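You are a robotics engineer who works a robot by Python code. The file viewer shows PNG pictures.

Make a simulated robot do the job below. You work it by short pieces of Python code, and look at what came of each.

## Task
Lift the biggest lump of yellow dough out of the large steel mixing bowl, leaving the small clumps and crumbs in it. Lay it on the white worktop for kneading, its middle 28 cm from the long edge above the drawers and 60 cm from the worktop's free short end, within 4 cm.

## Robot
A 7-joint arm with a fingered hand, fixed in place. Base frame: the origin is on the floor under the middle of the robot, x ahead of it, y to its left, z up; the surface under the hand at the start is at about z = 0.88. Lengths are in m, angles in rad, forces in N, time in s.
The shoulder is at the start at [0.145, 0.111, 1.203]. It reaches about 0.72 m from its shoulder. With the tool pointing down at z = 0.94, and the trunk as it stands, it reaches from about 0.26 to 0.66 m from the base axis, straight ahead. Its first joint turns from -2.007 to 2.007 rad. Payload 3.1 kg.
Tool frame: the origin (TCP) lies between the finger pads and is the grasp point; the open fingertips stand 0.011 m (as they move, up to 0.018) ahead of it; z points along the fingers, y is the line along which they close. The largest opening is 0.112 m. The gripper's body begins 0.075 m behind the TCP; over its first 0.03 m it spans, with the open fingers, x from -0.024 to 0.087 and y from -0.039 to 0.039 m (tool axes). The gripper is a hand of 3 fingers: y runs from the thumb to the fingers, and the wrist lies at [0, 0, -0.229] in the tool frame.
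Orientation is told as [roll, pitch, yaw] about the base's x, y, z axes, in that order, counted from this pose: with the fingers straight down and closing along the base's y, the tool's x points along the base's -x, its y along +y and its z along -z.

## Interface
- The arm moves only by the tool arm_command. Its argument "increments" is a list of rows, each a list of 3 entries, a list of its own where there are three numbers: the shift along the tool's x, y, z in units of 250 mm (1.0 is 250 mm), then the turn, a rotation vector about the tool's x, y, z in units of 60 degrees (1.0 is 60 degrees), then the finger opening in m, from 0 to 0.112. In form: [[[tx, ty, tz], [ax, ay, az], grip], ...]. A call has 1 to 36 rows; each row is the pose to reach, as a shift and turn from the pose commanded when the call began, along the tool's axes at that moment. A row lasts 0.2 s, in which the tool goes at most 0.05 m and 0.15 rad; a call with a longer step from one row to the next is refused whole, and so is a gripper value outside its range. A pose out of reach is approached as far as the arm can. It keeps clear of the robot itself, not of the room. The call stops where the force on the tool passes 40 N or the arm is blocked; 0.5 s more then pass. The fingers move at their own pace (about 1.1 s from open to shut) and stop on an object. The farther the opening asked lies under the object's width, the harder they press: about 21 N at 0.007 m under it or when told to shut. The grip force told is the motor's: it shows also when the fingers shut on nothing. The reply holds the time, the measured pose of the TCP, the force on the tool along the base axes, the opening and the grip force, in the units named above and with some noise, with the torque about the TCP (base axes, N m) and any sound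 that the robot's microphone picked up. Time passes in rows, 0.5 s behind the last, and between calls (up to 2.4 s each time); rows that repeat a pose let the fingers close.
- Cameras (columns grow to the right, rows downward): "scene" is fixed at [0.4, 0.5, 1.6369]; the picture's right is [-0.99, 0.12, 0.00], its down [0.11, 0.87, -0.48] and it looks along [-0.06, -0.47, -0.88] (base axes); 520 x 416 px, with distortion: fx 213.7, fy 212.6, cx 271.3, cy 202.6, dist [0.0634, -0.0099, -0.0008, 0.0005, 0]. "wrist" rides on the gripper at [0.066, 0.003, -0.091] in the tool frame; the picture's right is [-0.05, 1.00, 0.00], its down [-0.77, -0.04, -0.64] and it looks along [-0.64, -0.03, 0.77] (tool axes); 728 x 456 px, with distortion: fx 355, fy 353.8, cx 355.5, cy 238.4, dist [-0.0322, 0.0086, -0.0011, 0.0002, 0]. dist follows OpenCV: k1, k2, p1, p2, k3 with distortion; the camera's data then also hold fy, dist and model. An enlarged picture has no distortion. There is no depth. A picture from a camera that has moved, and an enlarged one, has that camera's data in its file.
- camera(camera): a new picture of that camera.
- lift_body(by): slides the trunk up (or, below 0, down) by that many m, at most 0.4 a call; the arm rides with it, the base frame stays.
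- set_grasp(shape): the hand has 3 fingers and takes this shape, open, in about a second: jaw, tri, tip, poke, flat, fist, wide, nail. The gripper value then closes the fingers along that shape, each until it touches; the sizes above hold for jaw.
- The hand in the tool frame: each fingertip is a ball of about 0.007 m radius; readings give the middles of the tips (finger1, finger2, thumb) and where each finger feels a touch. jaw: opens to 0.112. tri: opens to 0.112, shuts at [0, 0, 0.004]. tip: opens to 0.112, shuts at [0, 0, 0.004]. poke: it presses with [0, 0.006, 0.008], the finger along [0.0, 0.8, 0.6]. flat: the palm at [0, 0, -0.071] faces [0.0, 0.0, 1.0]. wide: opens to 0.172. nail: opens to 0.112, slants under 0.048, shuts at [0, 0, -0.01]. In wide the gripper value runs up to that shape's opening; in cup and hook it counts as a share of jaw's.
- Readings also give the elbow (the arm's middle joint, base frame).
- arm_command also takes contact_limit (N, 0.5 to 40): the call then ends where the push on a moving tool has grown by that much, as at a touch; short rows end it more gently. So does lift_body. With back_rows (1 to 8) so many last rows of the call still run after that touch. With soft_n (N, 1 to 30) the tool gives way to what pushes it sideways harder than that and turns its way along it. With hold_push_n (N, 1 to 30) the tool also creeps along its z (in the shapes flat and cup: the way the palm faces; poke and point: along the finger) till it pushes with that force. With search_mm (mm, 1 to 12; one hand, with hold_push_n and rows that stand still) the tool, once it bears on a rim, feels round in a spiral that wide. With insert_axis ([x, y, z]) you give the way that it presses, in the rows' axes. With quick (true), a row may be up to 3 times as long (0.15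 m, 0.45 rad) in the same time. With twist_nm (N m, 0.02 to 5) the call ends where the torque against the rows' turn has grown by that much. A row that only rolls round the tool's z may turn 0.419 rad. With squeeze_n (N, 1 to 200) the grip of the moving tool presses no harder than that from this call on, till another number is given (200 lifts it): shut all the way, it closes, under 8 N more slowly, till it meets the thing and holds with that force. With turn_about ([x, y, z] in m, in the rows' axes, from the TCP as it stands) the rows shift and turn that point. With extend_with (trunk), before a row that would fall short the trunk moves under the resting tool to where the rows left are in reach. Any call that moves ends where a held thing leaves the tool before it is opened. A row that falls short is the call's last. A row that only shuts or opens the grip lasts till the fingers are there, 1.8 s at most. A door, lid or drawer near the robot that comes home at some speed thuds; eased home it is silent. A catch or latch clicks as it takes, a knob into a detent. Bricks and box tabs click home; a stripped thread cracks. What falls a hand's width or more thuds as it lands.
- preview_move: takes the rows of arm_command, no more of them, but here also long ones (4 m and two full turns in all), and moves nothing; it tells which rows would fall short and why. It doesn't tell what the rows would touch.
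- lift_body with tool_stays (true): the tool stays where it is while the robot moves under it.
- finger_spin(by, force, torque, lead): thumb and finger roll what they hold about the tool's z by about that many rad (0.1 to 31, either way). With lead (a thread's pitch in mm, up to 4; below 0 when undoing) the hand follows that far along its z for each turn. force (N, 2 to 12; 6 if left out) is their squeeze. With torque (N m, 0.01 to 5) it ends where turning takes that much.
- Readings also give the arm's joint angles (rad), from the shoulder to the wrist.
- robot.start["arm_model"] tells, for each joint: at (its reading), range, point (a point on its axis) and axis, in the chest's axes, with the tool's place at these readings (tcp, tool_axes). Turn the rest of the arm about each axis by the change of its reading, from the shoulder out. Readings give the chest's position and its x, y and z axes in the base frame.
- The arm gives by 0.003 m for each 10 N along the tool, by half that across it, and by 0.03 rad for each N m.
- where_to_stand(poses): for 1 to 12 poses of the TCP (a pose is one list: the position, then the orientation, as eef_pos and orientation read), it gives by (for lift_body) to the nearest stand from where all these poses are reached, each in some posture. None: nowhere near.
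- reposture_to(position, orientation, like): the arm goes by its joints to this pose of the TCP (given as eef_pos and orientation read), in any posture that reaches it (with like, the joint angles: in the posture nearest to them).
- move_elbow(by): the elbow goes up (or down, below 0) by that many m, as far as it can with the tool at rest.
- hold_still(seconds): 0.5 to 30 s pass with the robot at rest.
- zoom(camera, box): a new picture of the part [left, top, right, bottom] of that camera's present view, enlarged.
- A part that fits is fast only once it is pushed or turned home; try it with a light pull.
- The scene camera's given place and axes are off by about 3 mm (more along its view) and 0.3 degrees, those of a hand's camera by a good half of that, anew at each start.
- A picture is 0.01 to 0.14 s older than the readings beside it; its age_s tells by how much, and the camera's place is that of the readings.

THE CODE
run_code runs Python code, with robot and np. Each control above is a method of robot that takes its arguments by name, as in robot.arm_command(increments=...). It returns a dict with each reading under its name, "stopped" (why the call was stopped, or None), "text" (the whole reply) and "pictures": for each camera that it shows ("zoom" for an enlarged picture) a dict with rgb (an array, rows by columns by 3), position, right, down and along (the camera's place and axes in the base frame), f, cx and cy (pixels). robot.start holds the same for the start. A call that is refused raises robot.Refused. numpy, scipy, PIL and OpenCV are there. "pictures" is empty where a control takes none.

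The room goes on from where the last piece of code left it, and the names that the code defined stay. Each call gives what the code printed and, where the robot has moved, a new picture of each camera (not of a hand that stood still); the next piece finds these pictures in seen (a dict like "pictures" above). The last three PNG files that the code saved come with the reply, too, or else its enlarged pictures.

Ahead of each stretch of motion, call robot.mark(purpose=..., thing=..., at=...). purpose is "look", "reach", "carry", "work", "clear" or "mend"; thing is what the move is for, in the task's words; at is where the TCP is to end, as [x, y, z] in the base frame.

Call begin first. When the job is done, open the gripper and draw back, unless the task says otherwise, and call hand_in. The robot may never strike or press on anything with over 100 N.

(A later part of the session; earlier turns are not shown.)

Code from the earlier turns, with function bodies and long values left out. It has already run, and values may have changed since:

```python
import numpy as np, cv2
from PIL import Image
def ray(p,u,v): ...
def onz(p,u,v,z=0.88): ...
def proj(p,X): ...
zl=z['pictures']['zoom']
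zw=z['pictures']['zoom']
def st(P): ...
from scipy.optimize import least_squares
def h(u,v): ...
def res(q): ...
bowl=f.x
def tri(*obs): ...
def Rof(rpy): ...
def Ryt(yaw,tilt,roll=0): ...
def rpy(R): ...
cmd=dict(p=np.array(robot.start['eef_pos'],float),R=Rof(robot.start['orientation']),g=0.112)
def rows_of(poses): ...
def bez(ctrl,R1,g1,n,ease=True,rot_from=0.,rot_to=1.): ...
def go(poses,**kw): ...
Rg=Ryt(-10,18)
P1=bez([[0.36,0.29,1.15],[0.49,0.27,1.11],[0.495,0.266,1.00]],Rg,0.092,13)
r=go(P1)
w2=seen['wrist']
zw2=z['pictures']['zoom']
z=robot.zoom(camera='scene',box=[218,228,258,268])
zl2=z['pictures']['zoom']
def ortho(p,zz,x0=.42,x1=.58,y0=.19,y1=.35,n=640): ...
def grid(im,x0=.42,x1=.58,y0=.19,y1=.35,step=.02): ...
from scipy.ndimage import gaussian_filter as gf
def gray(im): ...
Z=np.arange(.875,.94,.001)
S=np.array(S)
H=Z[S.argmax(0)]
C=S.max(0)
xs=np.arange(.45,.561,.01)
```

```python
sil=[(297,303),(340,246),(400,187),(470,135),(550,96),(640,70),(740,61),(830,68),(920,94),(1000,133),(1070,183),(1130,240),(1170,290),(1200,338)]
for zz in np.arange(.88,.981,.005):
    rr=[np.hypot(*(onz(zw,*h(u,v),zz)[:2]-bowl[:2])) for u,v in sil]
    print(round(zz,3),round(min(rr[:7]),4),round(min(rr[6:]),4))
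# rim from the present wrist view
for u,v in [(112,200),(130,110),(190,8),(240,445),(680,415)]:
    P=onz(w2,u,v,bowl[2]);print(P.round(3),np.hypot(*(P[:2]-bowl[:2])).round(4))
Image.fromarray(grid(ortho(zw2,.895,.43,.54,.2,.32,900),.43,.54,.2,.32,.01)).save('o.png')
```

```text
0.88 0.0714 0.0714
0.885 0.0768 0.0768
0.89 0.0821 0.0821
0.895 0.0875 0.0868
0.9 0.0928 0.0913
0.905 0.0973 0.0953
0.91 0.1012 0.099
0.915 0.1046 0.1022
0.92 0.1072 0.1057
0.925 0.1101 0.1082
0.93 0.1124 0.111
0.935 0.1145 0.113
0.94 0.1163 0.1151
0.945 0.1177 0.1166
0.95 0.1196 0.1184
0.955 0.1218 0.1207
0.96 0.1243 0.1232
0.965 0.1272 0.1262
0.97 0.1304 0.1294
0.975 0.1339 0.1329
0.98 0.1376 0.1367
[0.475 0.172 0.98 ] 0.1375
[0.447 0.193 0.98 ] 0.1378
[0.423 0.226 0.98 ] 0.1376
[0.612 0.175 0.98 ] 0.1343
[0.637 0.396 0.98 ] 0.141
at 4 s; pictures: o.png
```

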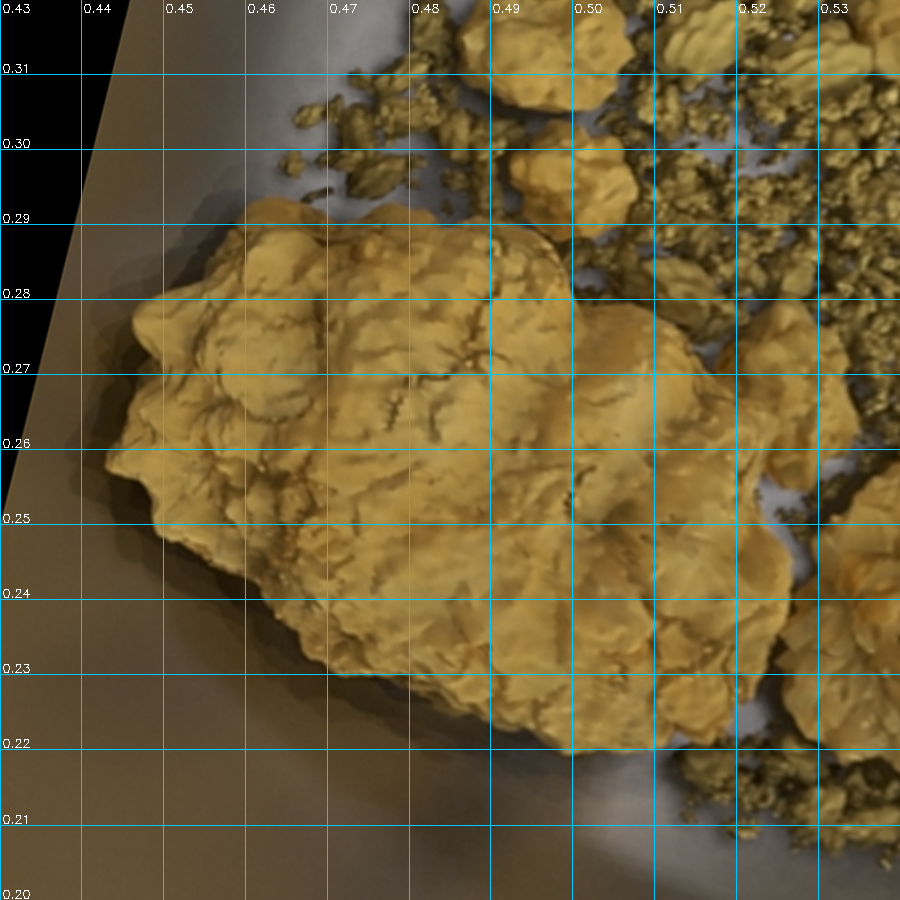

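```python
B=(.43,.54,.2,.31); n=660
def gray2(im):
    g=im.astype(float).mean(2); return gf(g,1.2)-gf(g,9)
best=None
for dx in (-.002,-.001,0,.001,.002,.003):
    S=[]
    for zz in Z:
        a=gray2(ortho(zl2,zz,B[0]+dx,B[1]+dx,B[2],B[3],n));b=gray2(ortho(zw2,zz,*B,n))
        S.append(gf(a*b,12)/np.sqrt(gf(a*a,12)*gf(b*b,12)+1e-6))
    S=np.array(S); sc=S.max(0)[150:450,150:500].mean(); print(dx,sc)
    if best is None or sc>best[0]: best=(sc,dx,S)
S=best[2];H=Z[S.argmax(0)];C=S.max(0)
xs=np.arange(.45,.526,.005)
print('      ',' '.join('%6.3f'%x for x in xs))
for y in np.arange(.305,.21,-.005):
    v=int((B[3]-y)/.11*(n-1))
    print('%.3f '%y,' '.join(('%4d/%d'%(round(H[v,u]*1000),C[v,u]*10) if C[v,u]>.45 else '     .') for u in [int((x-B[0])/.11*(n-1)) for x in xs]))
Image.fromarray(np.hstack([grid(ortho(zl2,.905,*B,760),*B,.01),grid(ortho(zw2,.905,*B,760),*B,.01)])).save('o.png')
```

```text
-0.002 0.3017747514494331
-0.001 0.31020413378247974
0 0.40166091044093183
0.001 0.5902343057476149
0.002 0.5646597525264792
0.003 0.39139494300961886
        0.450  0.455  0.460  0.465  0.470  0.475  0.480  0.485  0.490  0.495  0.500  0.505  0.510  0.515  0.520  0.525
0.305       .      .      .  884/4      .      .      .      .  885/6  887/7  888/7  887/4  886/5  886/5      .      .
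0.300       .  924/5      .      .      .      .      .      .  887/6  887/6  889/7  889/7  885/4  885/5      .      .
0.295   895/7  895/5      .      .      .      .      .      .  885/6  886/6  888/6      .  887/5  886/5  885/5      .
0.290   898/7  899/5      .  936/5      .      .      .      .      .  894/5      .      .      .      .      .      .
0.285       .  929/5  887/5  907/6      .      .  906/7  905/6  904/6      .      .      .      .      .      .      .
0.280       .  909/4      .  905/4  887/5  907/7  907/7  906/8  906/8  903/7  900/7      .      .      .      .      .
0.275       .  915/6      .      .      .  908/6  907/7  906/8  905/8  903/8  901/7      .  895/4      .      .      .
0.270       .      .      .  907/5  909/4  908/6  906/6  906/8  904/7  901/7  902/8  903/7  903/5      .      .  885/5
0.265       .      .      .  907/4      .  909/5  908/4  906/7  901/6  900/9  902/8  903/8  900/7  899/5  935/5      .
0.260       .      .      .  930/4      .  907/6  906/6  904/6  900/9  900/9  901/8  901/6  900/6      .      .      .
0.255       .      .      .      .      .  908/4  906/6  902/6  900/9  900/9  900/7  899/7  900/6      .      .      .
0.250       .  903/4      .      .      .      .  905/6  903/8  901/9  900/9  899/6  898/7  900/5  900/4      .      .
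0.245   903/5  900/4  897/5      .      .  910/5  907/6  904/8  902/8  900/8  897/7  902/4  901/5      .  911/6      .
0.240   905/6  896/6  897/5      .      .      .  905/7  903/8  902/9  900/8  899/7  901/5      .      .      .      .
0.235       .  897/4      .  887/5      .      .  903/4  902/7  902/9  900/8  899/8      .      .      .      .      .
0.230       .      .  884/4  879/6  895/5  899/7  899/6  901/7  900/8  898/7  897/5      .      .      .      .  889/6
0.225       .      .      .  875/5  892/4  897/6  897/4  896/5  896/6  896/8  895/7      .      .      .      .  886/4
0.220       .      .  876/5      .      .  892/6  891/6  888/5  893/6  895/8  893/6  891/5      .      .      .      .
0.215       .      .      .  890/5  880/5      .  912/6  915/5      .  892/5  909/7  889/8      .      .      .      .
at 4 s; pictures: o.png
```

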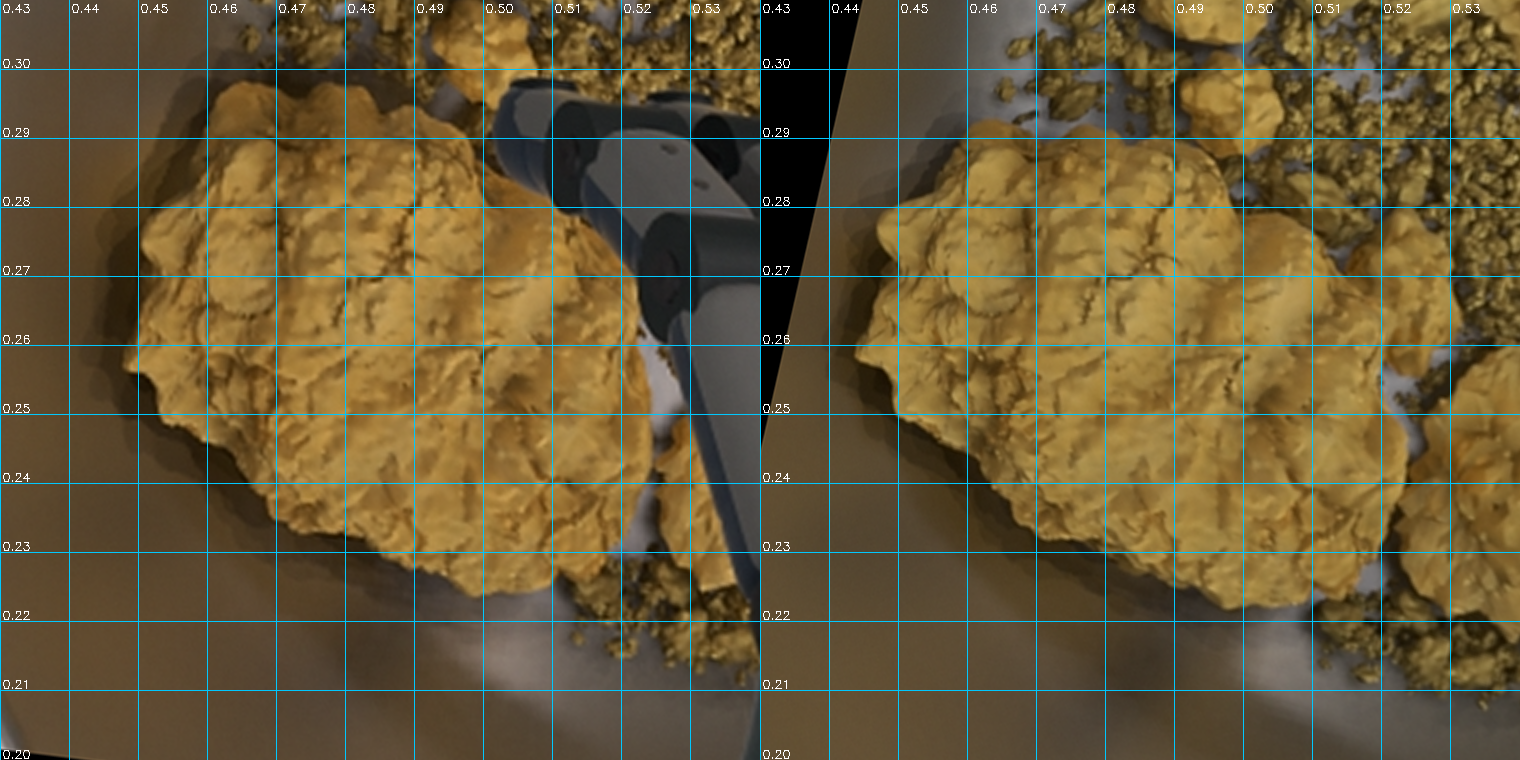

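```python
Rg=Ryt(30,20)
P2=bez([[0.491,0.257,0.975],[0.491,0.257,0.935]],Rg,0.102,7)
print(robot.preview_move(increments=rows_of(P2+[(np.array([0.491,0.257,0.90]),Rg,0.102)]))['text'])
```

```text
every row is in reach
fingertips at the last pose, as now bent (base frame): [[0.455, 0.296, 0.901], [0.471, 0.306, 0.894], [0.516, 0.209, 0.898]]
at 4 s; pictures: scene, wrist
```

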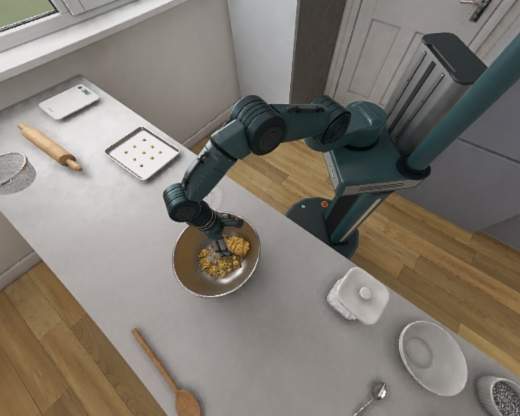

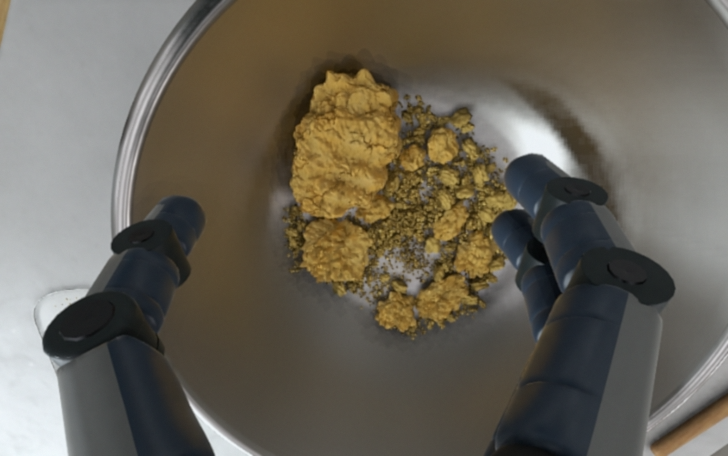

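```python
robot.mark(purpose='reach',thing='biggest lump of yellow dough',at=[0.491,0.257,0.935])
r=go(P2)
w3=robot.camera(camera='wrist')['pictures']['wrist']
z=robot.zoom(camera='wrist',box=[130,70,590,360]); zw3=z['pictures']['zoom']
Image.fromarray(zw3['rgb']).resize((zw3['rgb'].shape[1]*2,zw3['rgb'].shape[0]*2),Image.LANCZOS).save('z2.png')
B=(.43,.55,.19,.31)
Image.fromarray(np.hstack([grid(ortho(zw2,.90,*B,760),*B,.01),grid(ortho(zw3,.90,*B,760),*B,.01)])).save('o.png')
print(zw3['position'])
```

```text
clock: 5.6
eef_pos: [0.4908, 0.257, 0.936]
orientation: [0.002, 0.353, 0.526]
ft_force: [0.2, -0.5, 0.2]
ft_torque: [-0.02, 0.02, -0.01]
grip_width: 0.1007
grip_force: 0.0
shape: jaw
fingertips: [[0.0099, 0.0576, 0.0042], [-0.0099, 0.0582, 0.0042], [-0.0006, -0.0591, 0.0029]]
joint angles: [-0.349, -0.239, 1.285, 0.906, 0.026, 1.3, -1.518]
elbow: [0.3886, 0.1784, 1.2554]
joints allow a turn about the tool's z of: [4.538, -1.571]
trunk travel left (down, up): [-0.8, 0.19]
chest position: [0.0028, 0.0031, 1.2229]
chest axes: [[1.0, 0.0, -0.0021], [0.0, 1.0, -0.0028], [0.0021, 0.0028, 1.0]]
[0.4627 0.2427 1.0443]
at 6 s; pictures: scene, wrist, z2.png, o.png
```

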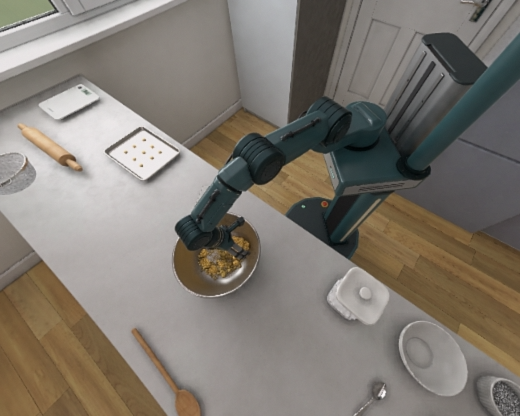

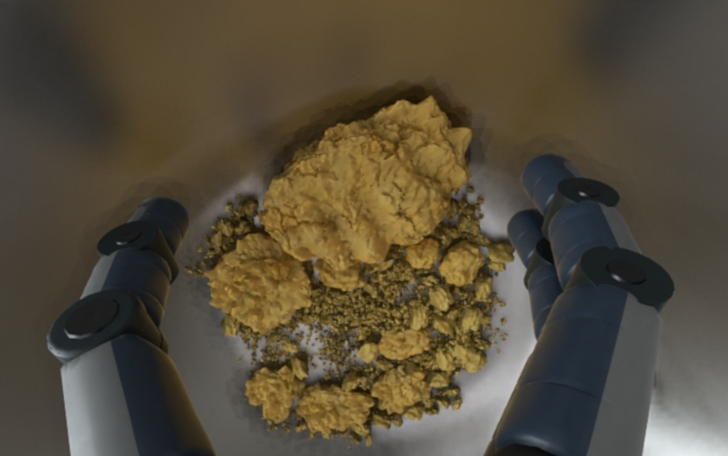

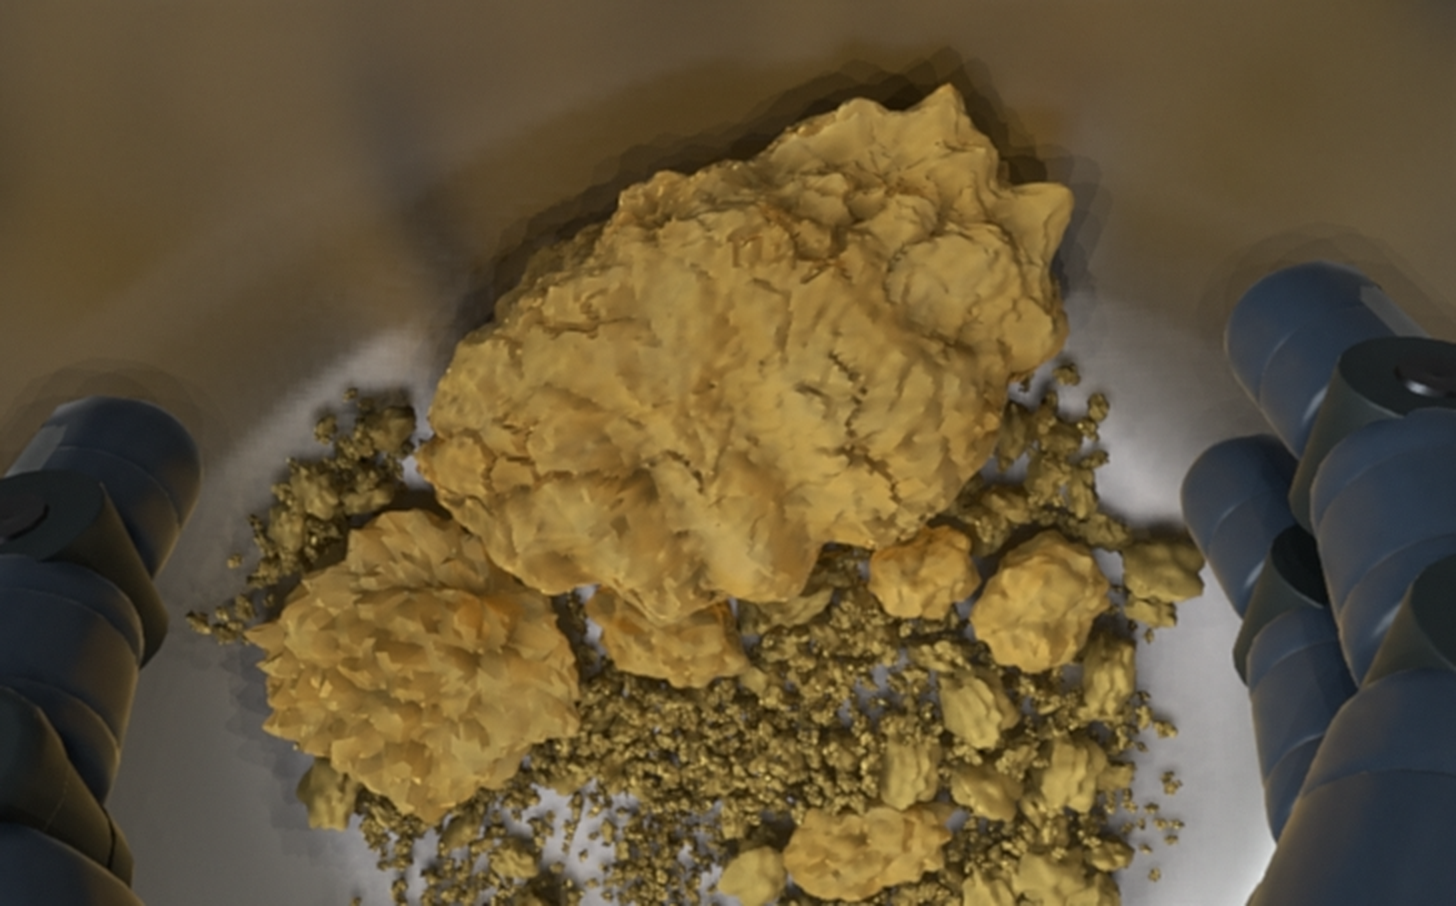

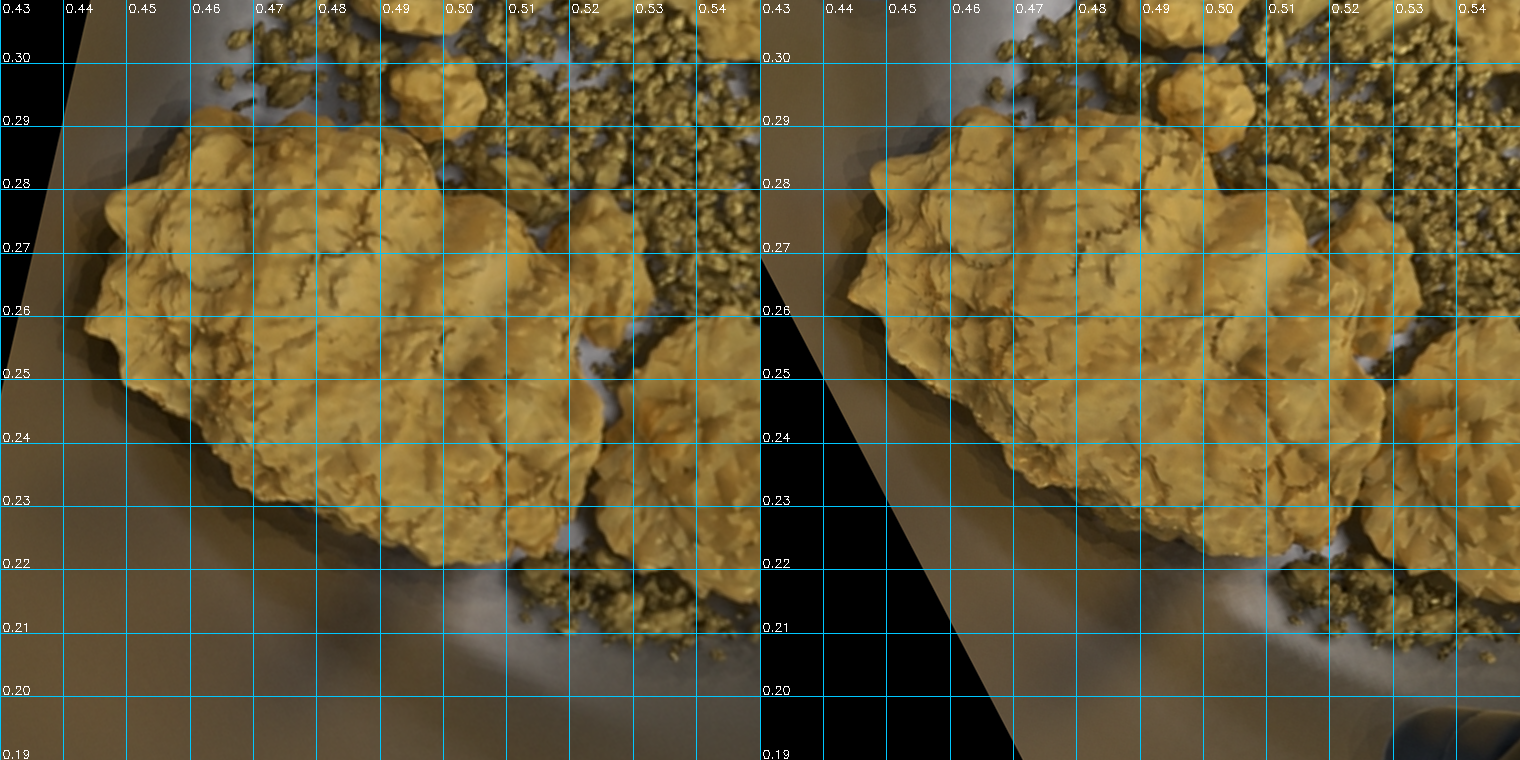

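```python
robot.mark(purpose='reach',thing='biggest lump of yellow dough',at=[0.491,0.257,0.902])
r=go(bez([[0.4915,0.2572,0.902]],Rg,0.097,7,ease=False),contact_limit=2.5)
```

```text
clock: 7.4
eef_pos: [0.49, 0.2555, 0.9138]
orientation: [-0.001, 0.35, 0.523]
ft_force: [0.0, 0.7, -0.4]
ft_torque: [0.01, 0.0, 0.01]
grip_width: 0.0967
grip_force: 0.1
shape: jaw
fingertips: [[0.0097, 0.0562, 0.0046], [-0.0101, 0.0546, 0.0051], [0.0001, -0.056, 0.0043]]
joint angles: [-0.363, -0.223, 1.358, 0.855, 0.024, 1.276, -1.518]
elbow: [0.3892, 0.1814, 1.2387]
joints allow a turn about the tool's z of: [4.538, -1.571]
trunk travel left (down, up): [-0.8, 0.19]
chest position: [0.0027, 0.0027, 1.2228]
chest axes: [[1.0, -0.0001, -0.002], [0.0001, 1.0, -0.0024], [0.002, 0.0024, 1.0]]
stopped in row 7: the force on the tool changed by as much as was asked; the commanded pose now lies on the row's line, as far along as the tool got
at 7 s; pictures: scene, wrist
```

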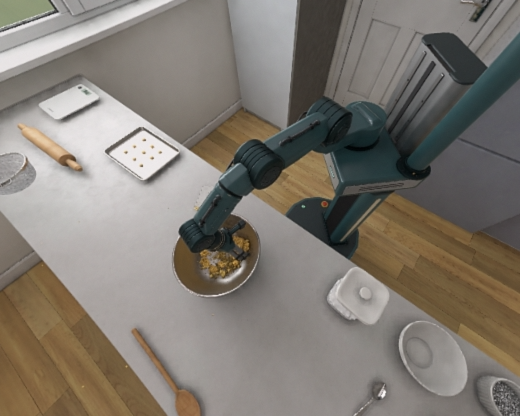

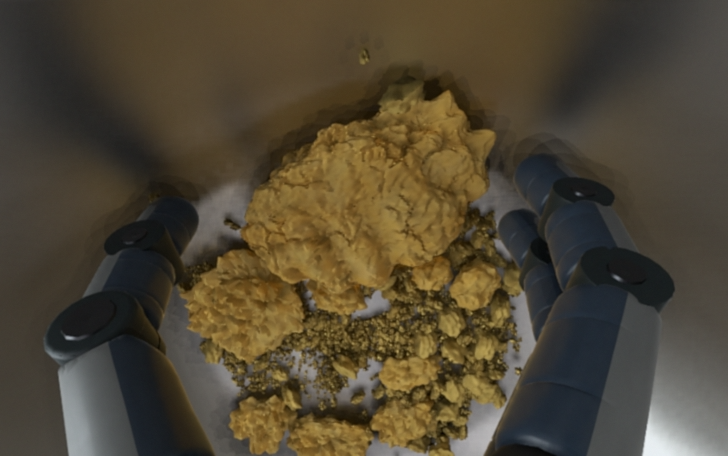

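```python
s4=seen['scene']; w4=seen['wrist']
s5=robot.camera(camera='scene')['pictures']['scene']
z=robot.zoom(camera='wrist',box=[110,30,620,400]); zw4=z['pictures']['zoom']
Image.fromarray(zw4['rgb']).resize((zw4['rgb'].shape[1]*2,zw4['rgb'].shape[0]*2),Image.LANCZOS).save('z2.png')
z=robot.zoom(camera='scene',box=[160,195,275,310]); zb4=z['pictures']['zoom']
Image.fromarray(zb4['rgb']).resize((1040,834),Image.LANCZOS).save('z1.png')
Image.fromarray(s5['rgb']).resize((1560,1248),Image.LANCZOS).save('s.png')
```

```text
at 11 s; pictures: z2.png, z1.png, s.png
```

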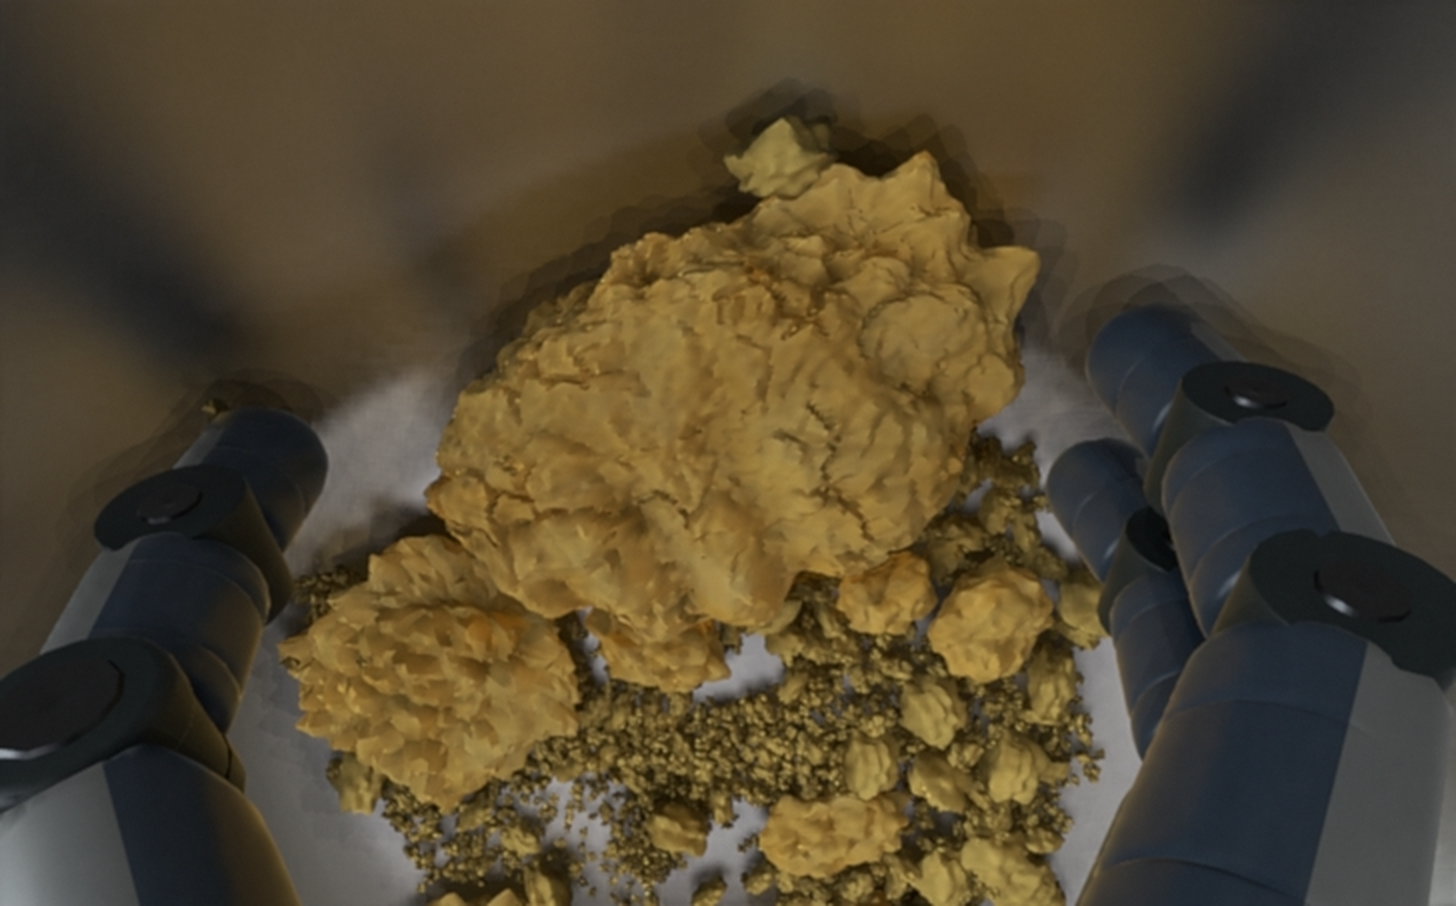

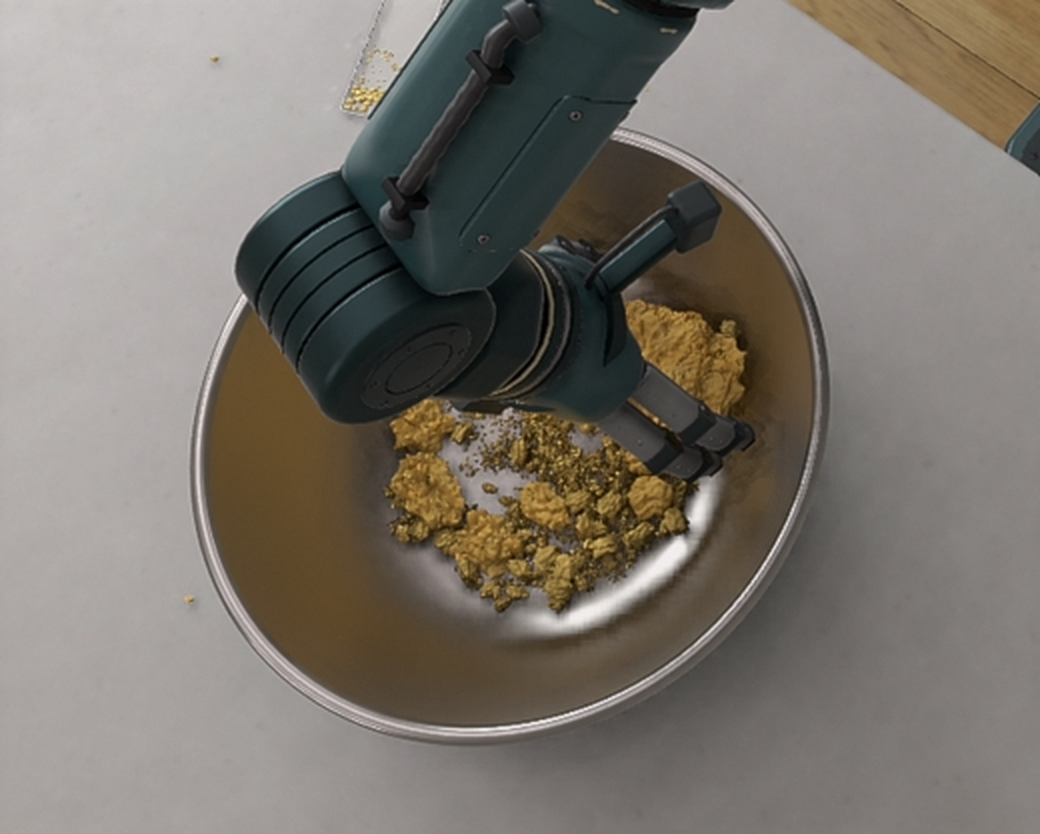

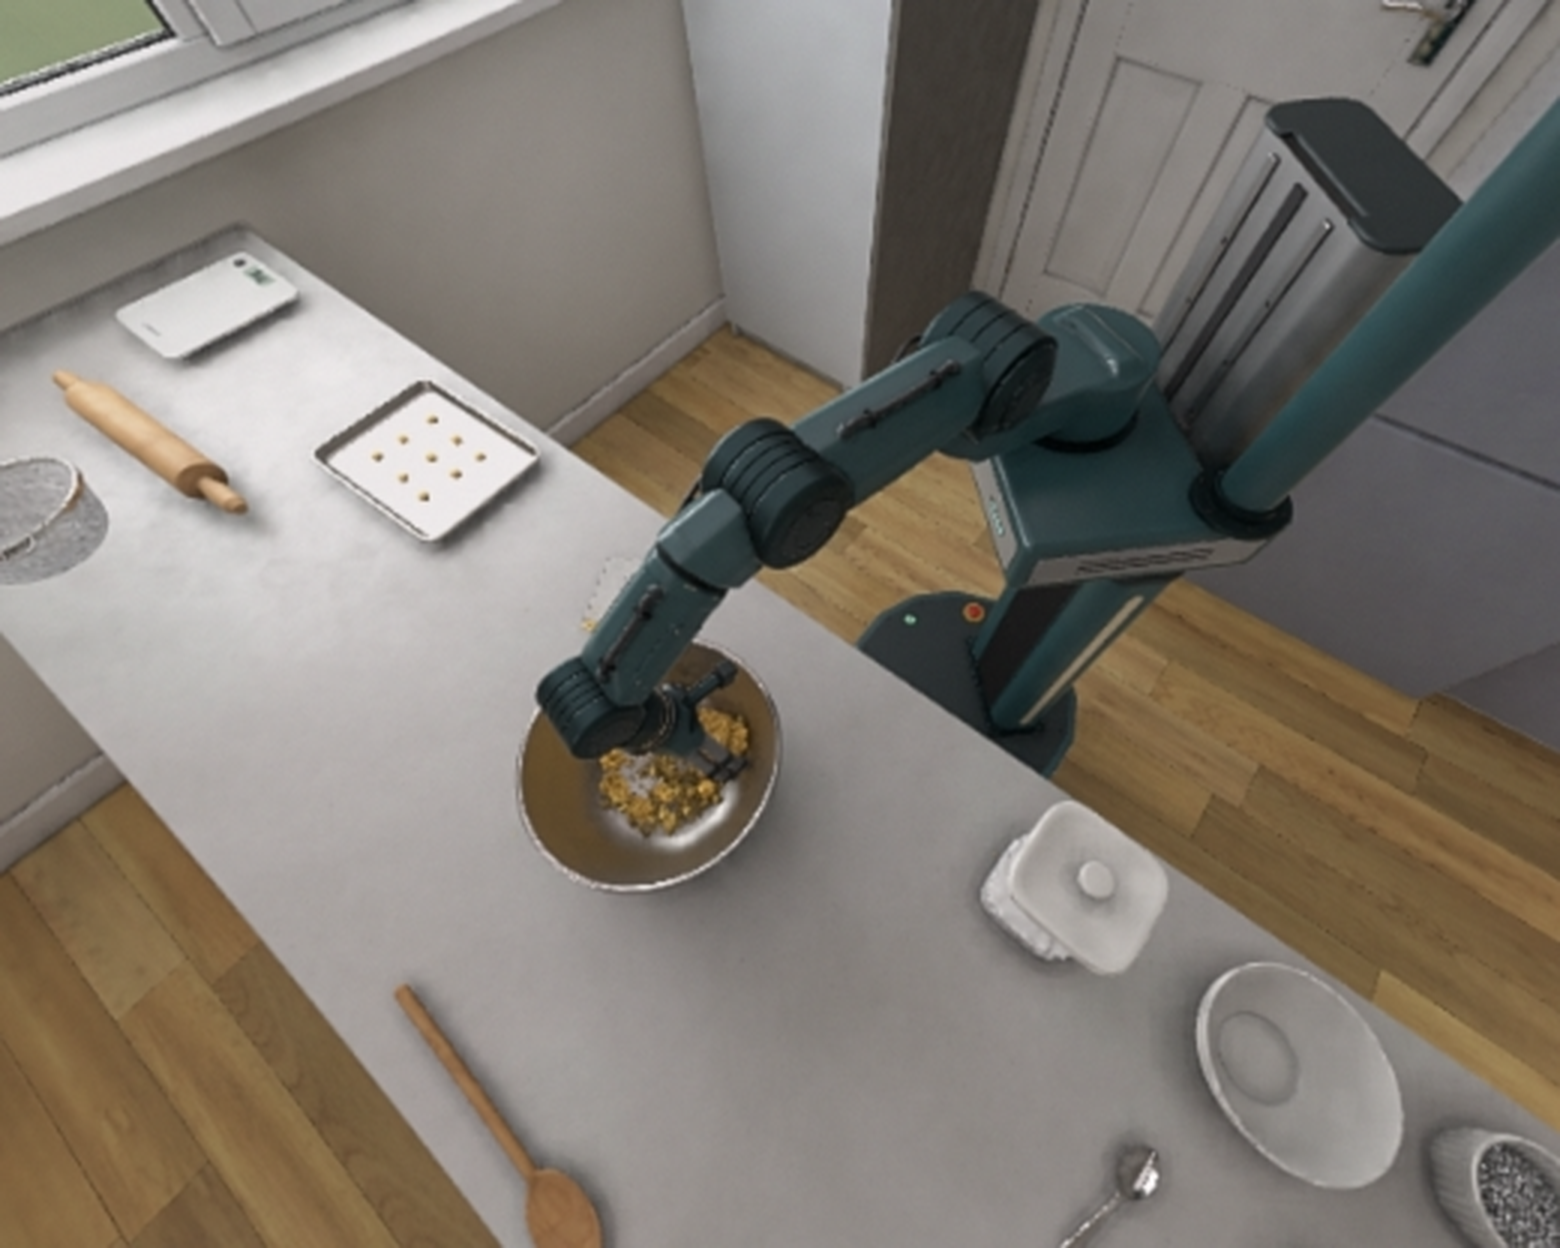

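```python
B=(.43,.55,.19,.31); n=720; z0=.905
def px2xy(u,v): return np.array([B[0]+u/(n-1)*.12,B[3]-v/(n-1)*.12,z0])
views=[zw3,zw2,zw4,zl2]
O=[ortho(p,z0,*B,n) for p in views]
G=[gray2(o).astype(np.float32) for o in O]
mask=(O[0][...,0].astype(int)-O[0][...,2]>60)&(O[0][...,0]>105)
pts=[];obs=[]
for v in range(130,560,24):
  for u in range(100,600,24):
    if mask[v-12:v+12,u-12:u+12].mean()<.8: continue
    T=G[0][v-18:v+19,u-18:u+19]; o=[(0,px2xy(u,v))]
    for k in (1,2,3):
        R=cv2.matchTemplate(G[k][v-58:v+59,u-58:u+59],T,cv2.TM_CCOEFF_NORMED)
        _,m,_,(a,b)=cv2.minMaxLoc(R)
        if m>(.6 if k<3 else .55) and 0<a<80 and 0<b<80:
            da=.5*(R[b,a-1]-R[b,a+1])/(R[b,a-1]-2*R[b,a]+R[b,a+1]);db=.5*(R[b-1,a]-R[b+1,a])/(R[b-1,a]-2*R[b,a]+R[b+1,a])
            o.append((k,px2xy(u+a+da-40,v+b+db-40)))
    if len(o)>=3: obs.append(o)
print(len(obs),sum(any(k==3 for k,_ in o) for o in obs))
C0=[np.array(p['position']) for p in views]
def res(q):
    off=q[:9].reshape(3,3);X=q[9:].reshape(-1,3);r=[]
    for o,x in zip(obs,X):
        for k,P in o:
            c=C0[k];y=x.copy()
            if k: 
                d=off[k-1]; y=y+np.array([d[0]-d[2]*(x[1]-.255),d[1]+d[2]*(x[0]-.485),0])
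            Q=c+(y-c)*(z0-c[2])/(y[2]-c[2]); r+=list((Q-P)[:2]/.0002)
    r+=list((off/np.array([[.0008,.0008,.005],[.0006,.0006,.005],[.003,.003,.006]])).ravel()*3)
    return np.array(r)
q0=np.r_[np.zeros(9),np.array([o[0][1] for o in obs]).ravel()]
f=least_squares(res,q0,loss='soft_l1',x_scale=.001,max_nfev=25);print(f.x[:9].round(4))
X=f.x[9:].reshape(-1,3)
im=cv2.resize(O[0],None,fx=1.6,fy=1.6)
for o,x in zip(obs,X):
    P=o[0][1];u=(P[0]-B[0])/.12*(n-1)*1.6;v=(B[3]-P[1])/.12*(n-1)*1.6
    cv2.putText(im,'%d'%round(x[2]*1000-880),(int(u)-10,int(v)+5),0,.5,(255,255,255) if len(o)==4 else (0,0,160),2)
Image.fromarray(im).save('o.png')
```

```text
209 191
[-0.0018 -0.0002 -0.0008 -0.      0.0003 -0.0094 -0.0006  0.0026 -0.0069]
at 11 s; pictures: o.png
```

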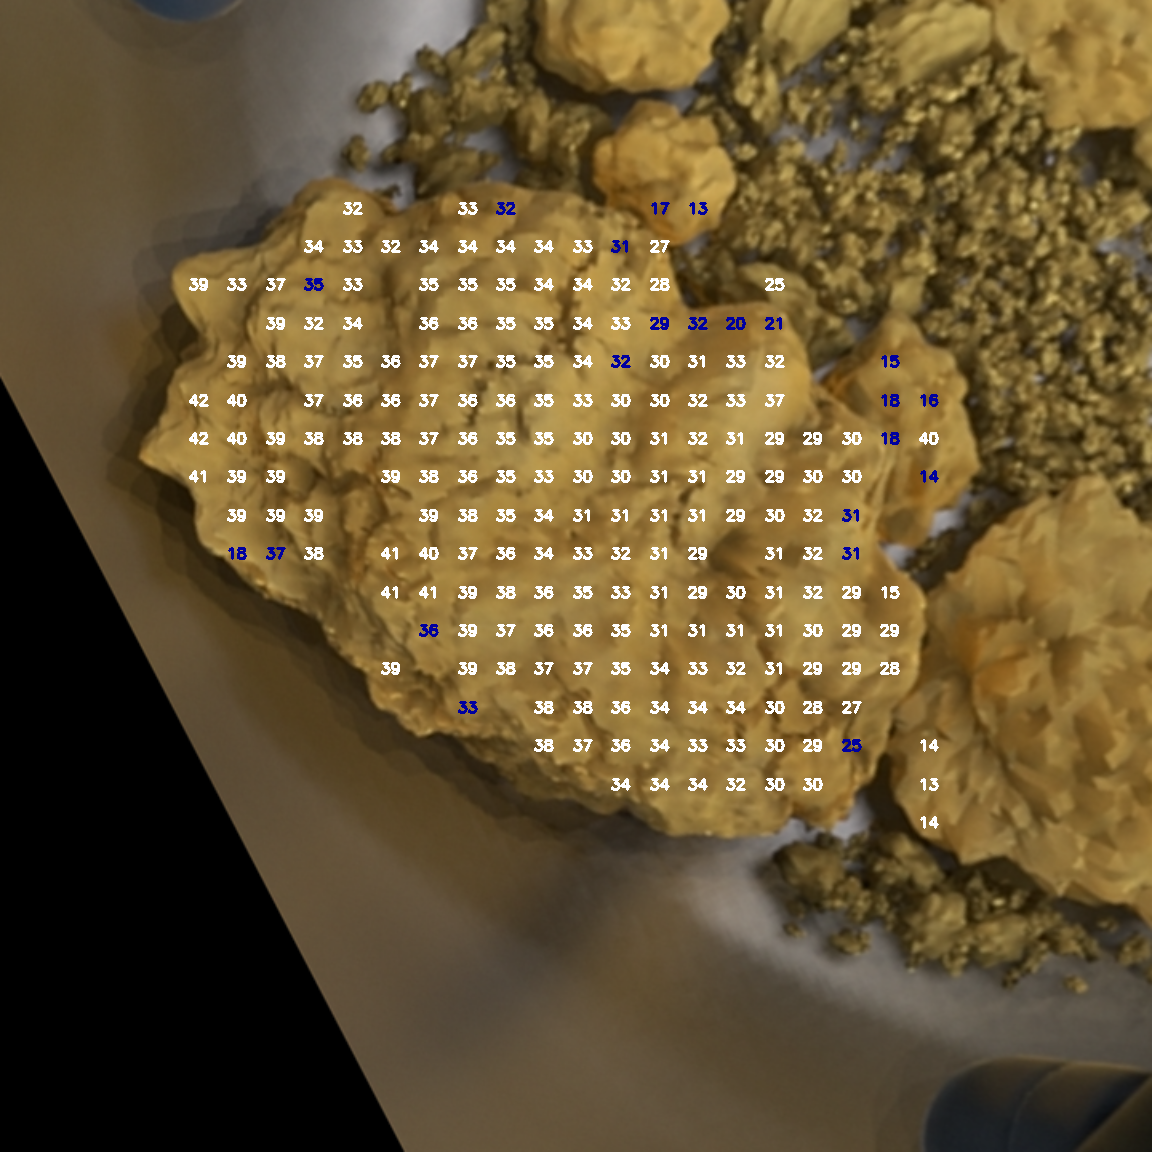

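```python
robot.mark(purpose='reach',thing='biggest lump of yellow dough',at=[0.491,0.257,0.908])
p=cmd['p'].copy();R=cmd['R']
d=np.array([0.0008,0.0016,0])
rows=[(p+d*.5+[0,0,-.001],R,.090),(p+d+[0,0,-.003],R,.085),(p+d+[0,0,-.0055],R,.081),(p+d+[0,0,-.0058],R,.077),(p+d+[0,0,-.0058],R,0.0)]
r=go(rows,squeeze_n=7)
z=robot.zoom(camera='wrist',box=[110,30,620,400]); zw5=z['pictures']['zoom']
Image.fromarray(zw5['rgb']).resize((zw5['rgb'].shape[1]*2,zw5['rgb'].shape[0]*2),Image.LANCZOS).save('z2.png')
z=robot.zoom(camera='scene',box=[190,212,270,292]); 
Image.fromarray(z['pictures']['zoom']['rgb']).resize((1040,834),Image.LANCZOS).save('z1.png')
```

```text
clock: 13.3
eef_pos: [0.4927, 0.2579, 0.908]
orientation: [0.001, 0.351, 0.523]
ft_force: [-0.6, 1.2, -0.2]
ft_torque: [-0.02, -0.01, -0.01]
grip_width: 0.0624
grip_force: 0.0
shape: jaw
fingertips: [[0.0109, 0.0353, 0.0035], [-0.0097, 0.0363, 0.0053], [-0.0002, -0.0388, 0.0036]]
joint angles: [-0.377, -0.204, 1.4, 0.796, 0.024, 1.295, -1.522]
elbow: [0.3863, 0.1796, 1.2315]
joints allow a turn about the tool's z of: [4.538, -1.571]
trunk travel left (down, up): [-0.8, 0.19]
chest position: [0.0025, 0.0031, 1.2229]
chest axes: [[1.0, 0.0, -0.0018], [0.0, 1.0, -0.0028], [0.0018, 0.0028, 1.0]]
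at 14 s; pictures: scene, wrist, z2.png, z1.png
```

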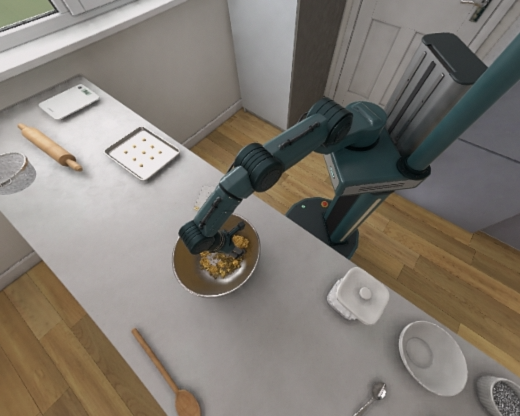

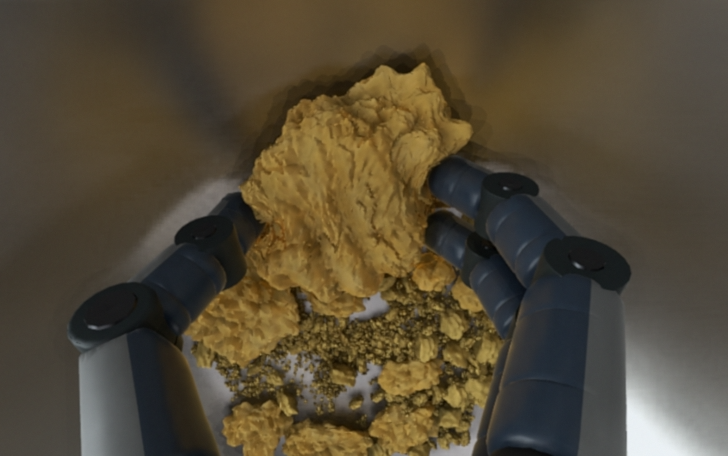

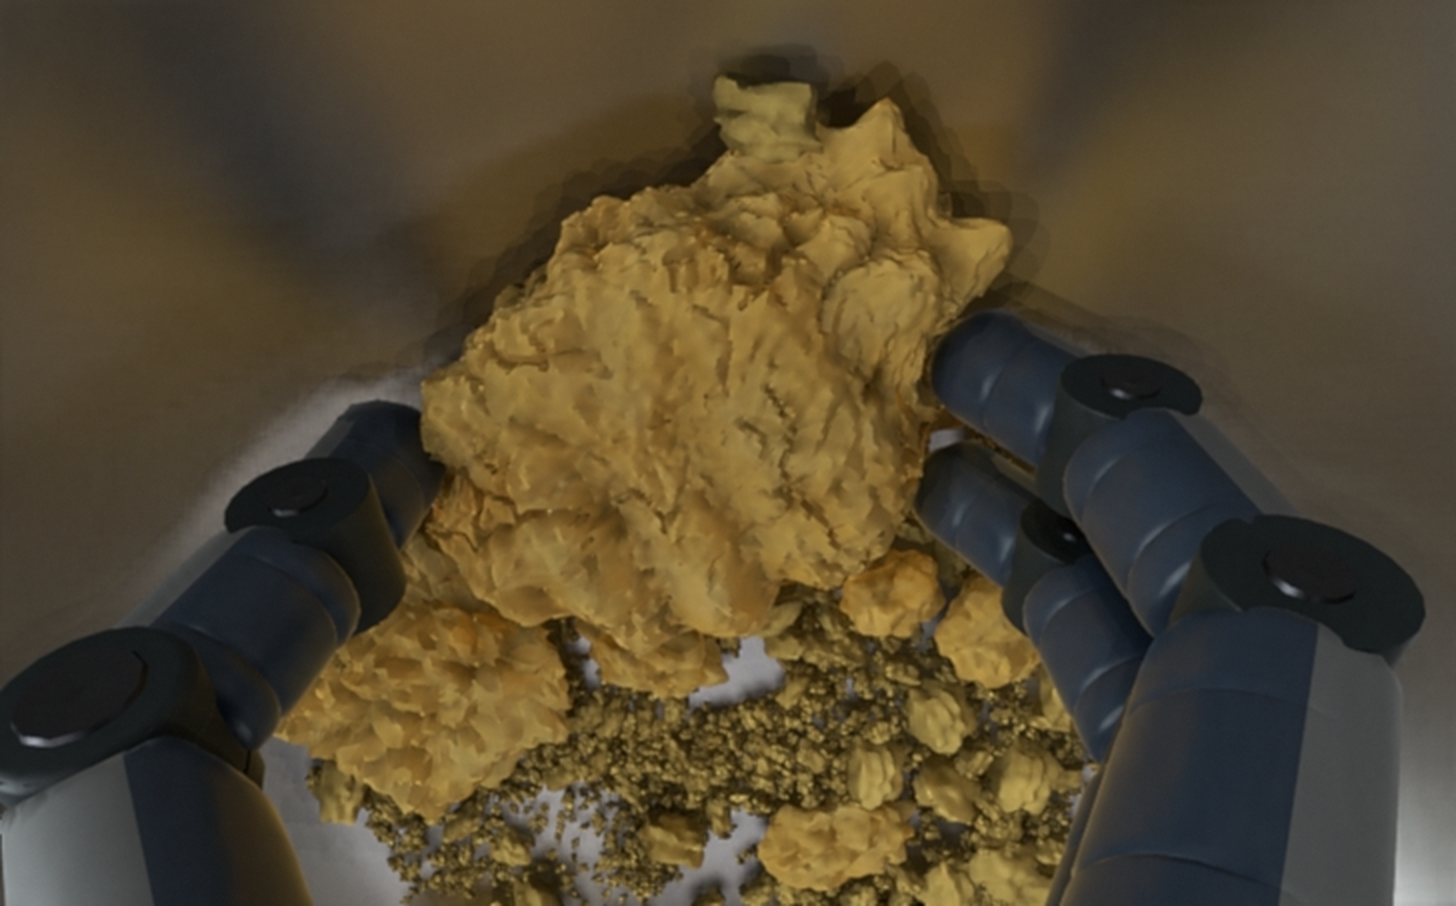

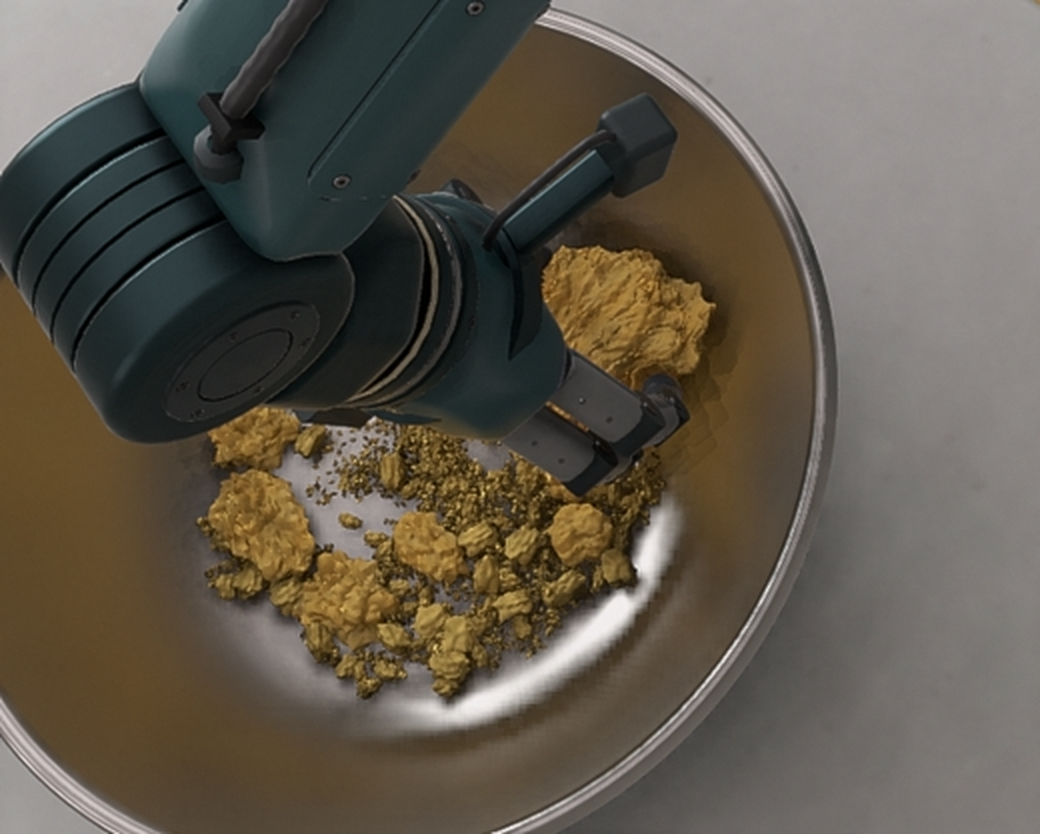

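```python
r=robot.camera(camera='wrist'); print(r['text']); print({k:v for k,v in r.items() if k not in('pictures','text')})
Image.fromarray(r['pictures']['wrist']['rgb']).resize((1456,912),Image.LANCZOS).save('w.png')
```

```text
taken
{'stopped': None, 'taken': ''}
at 17 s; pictures: w.png
```

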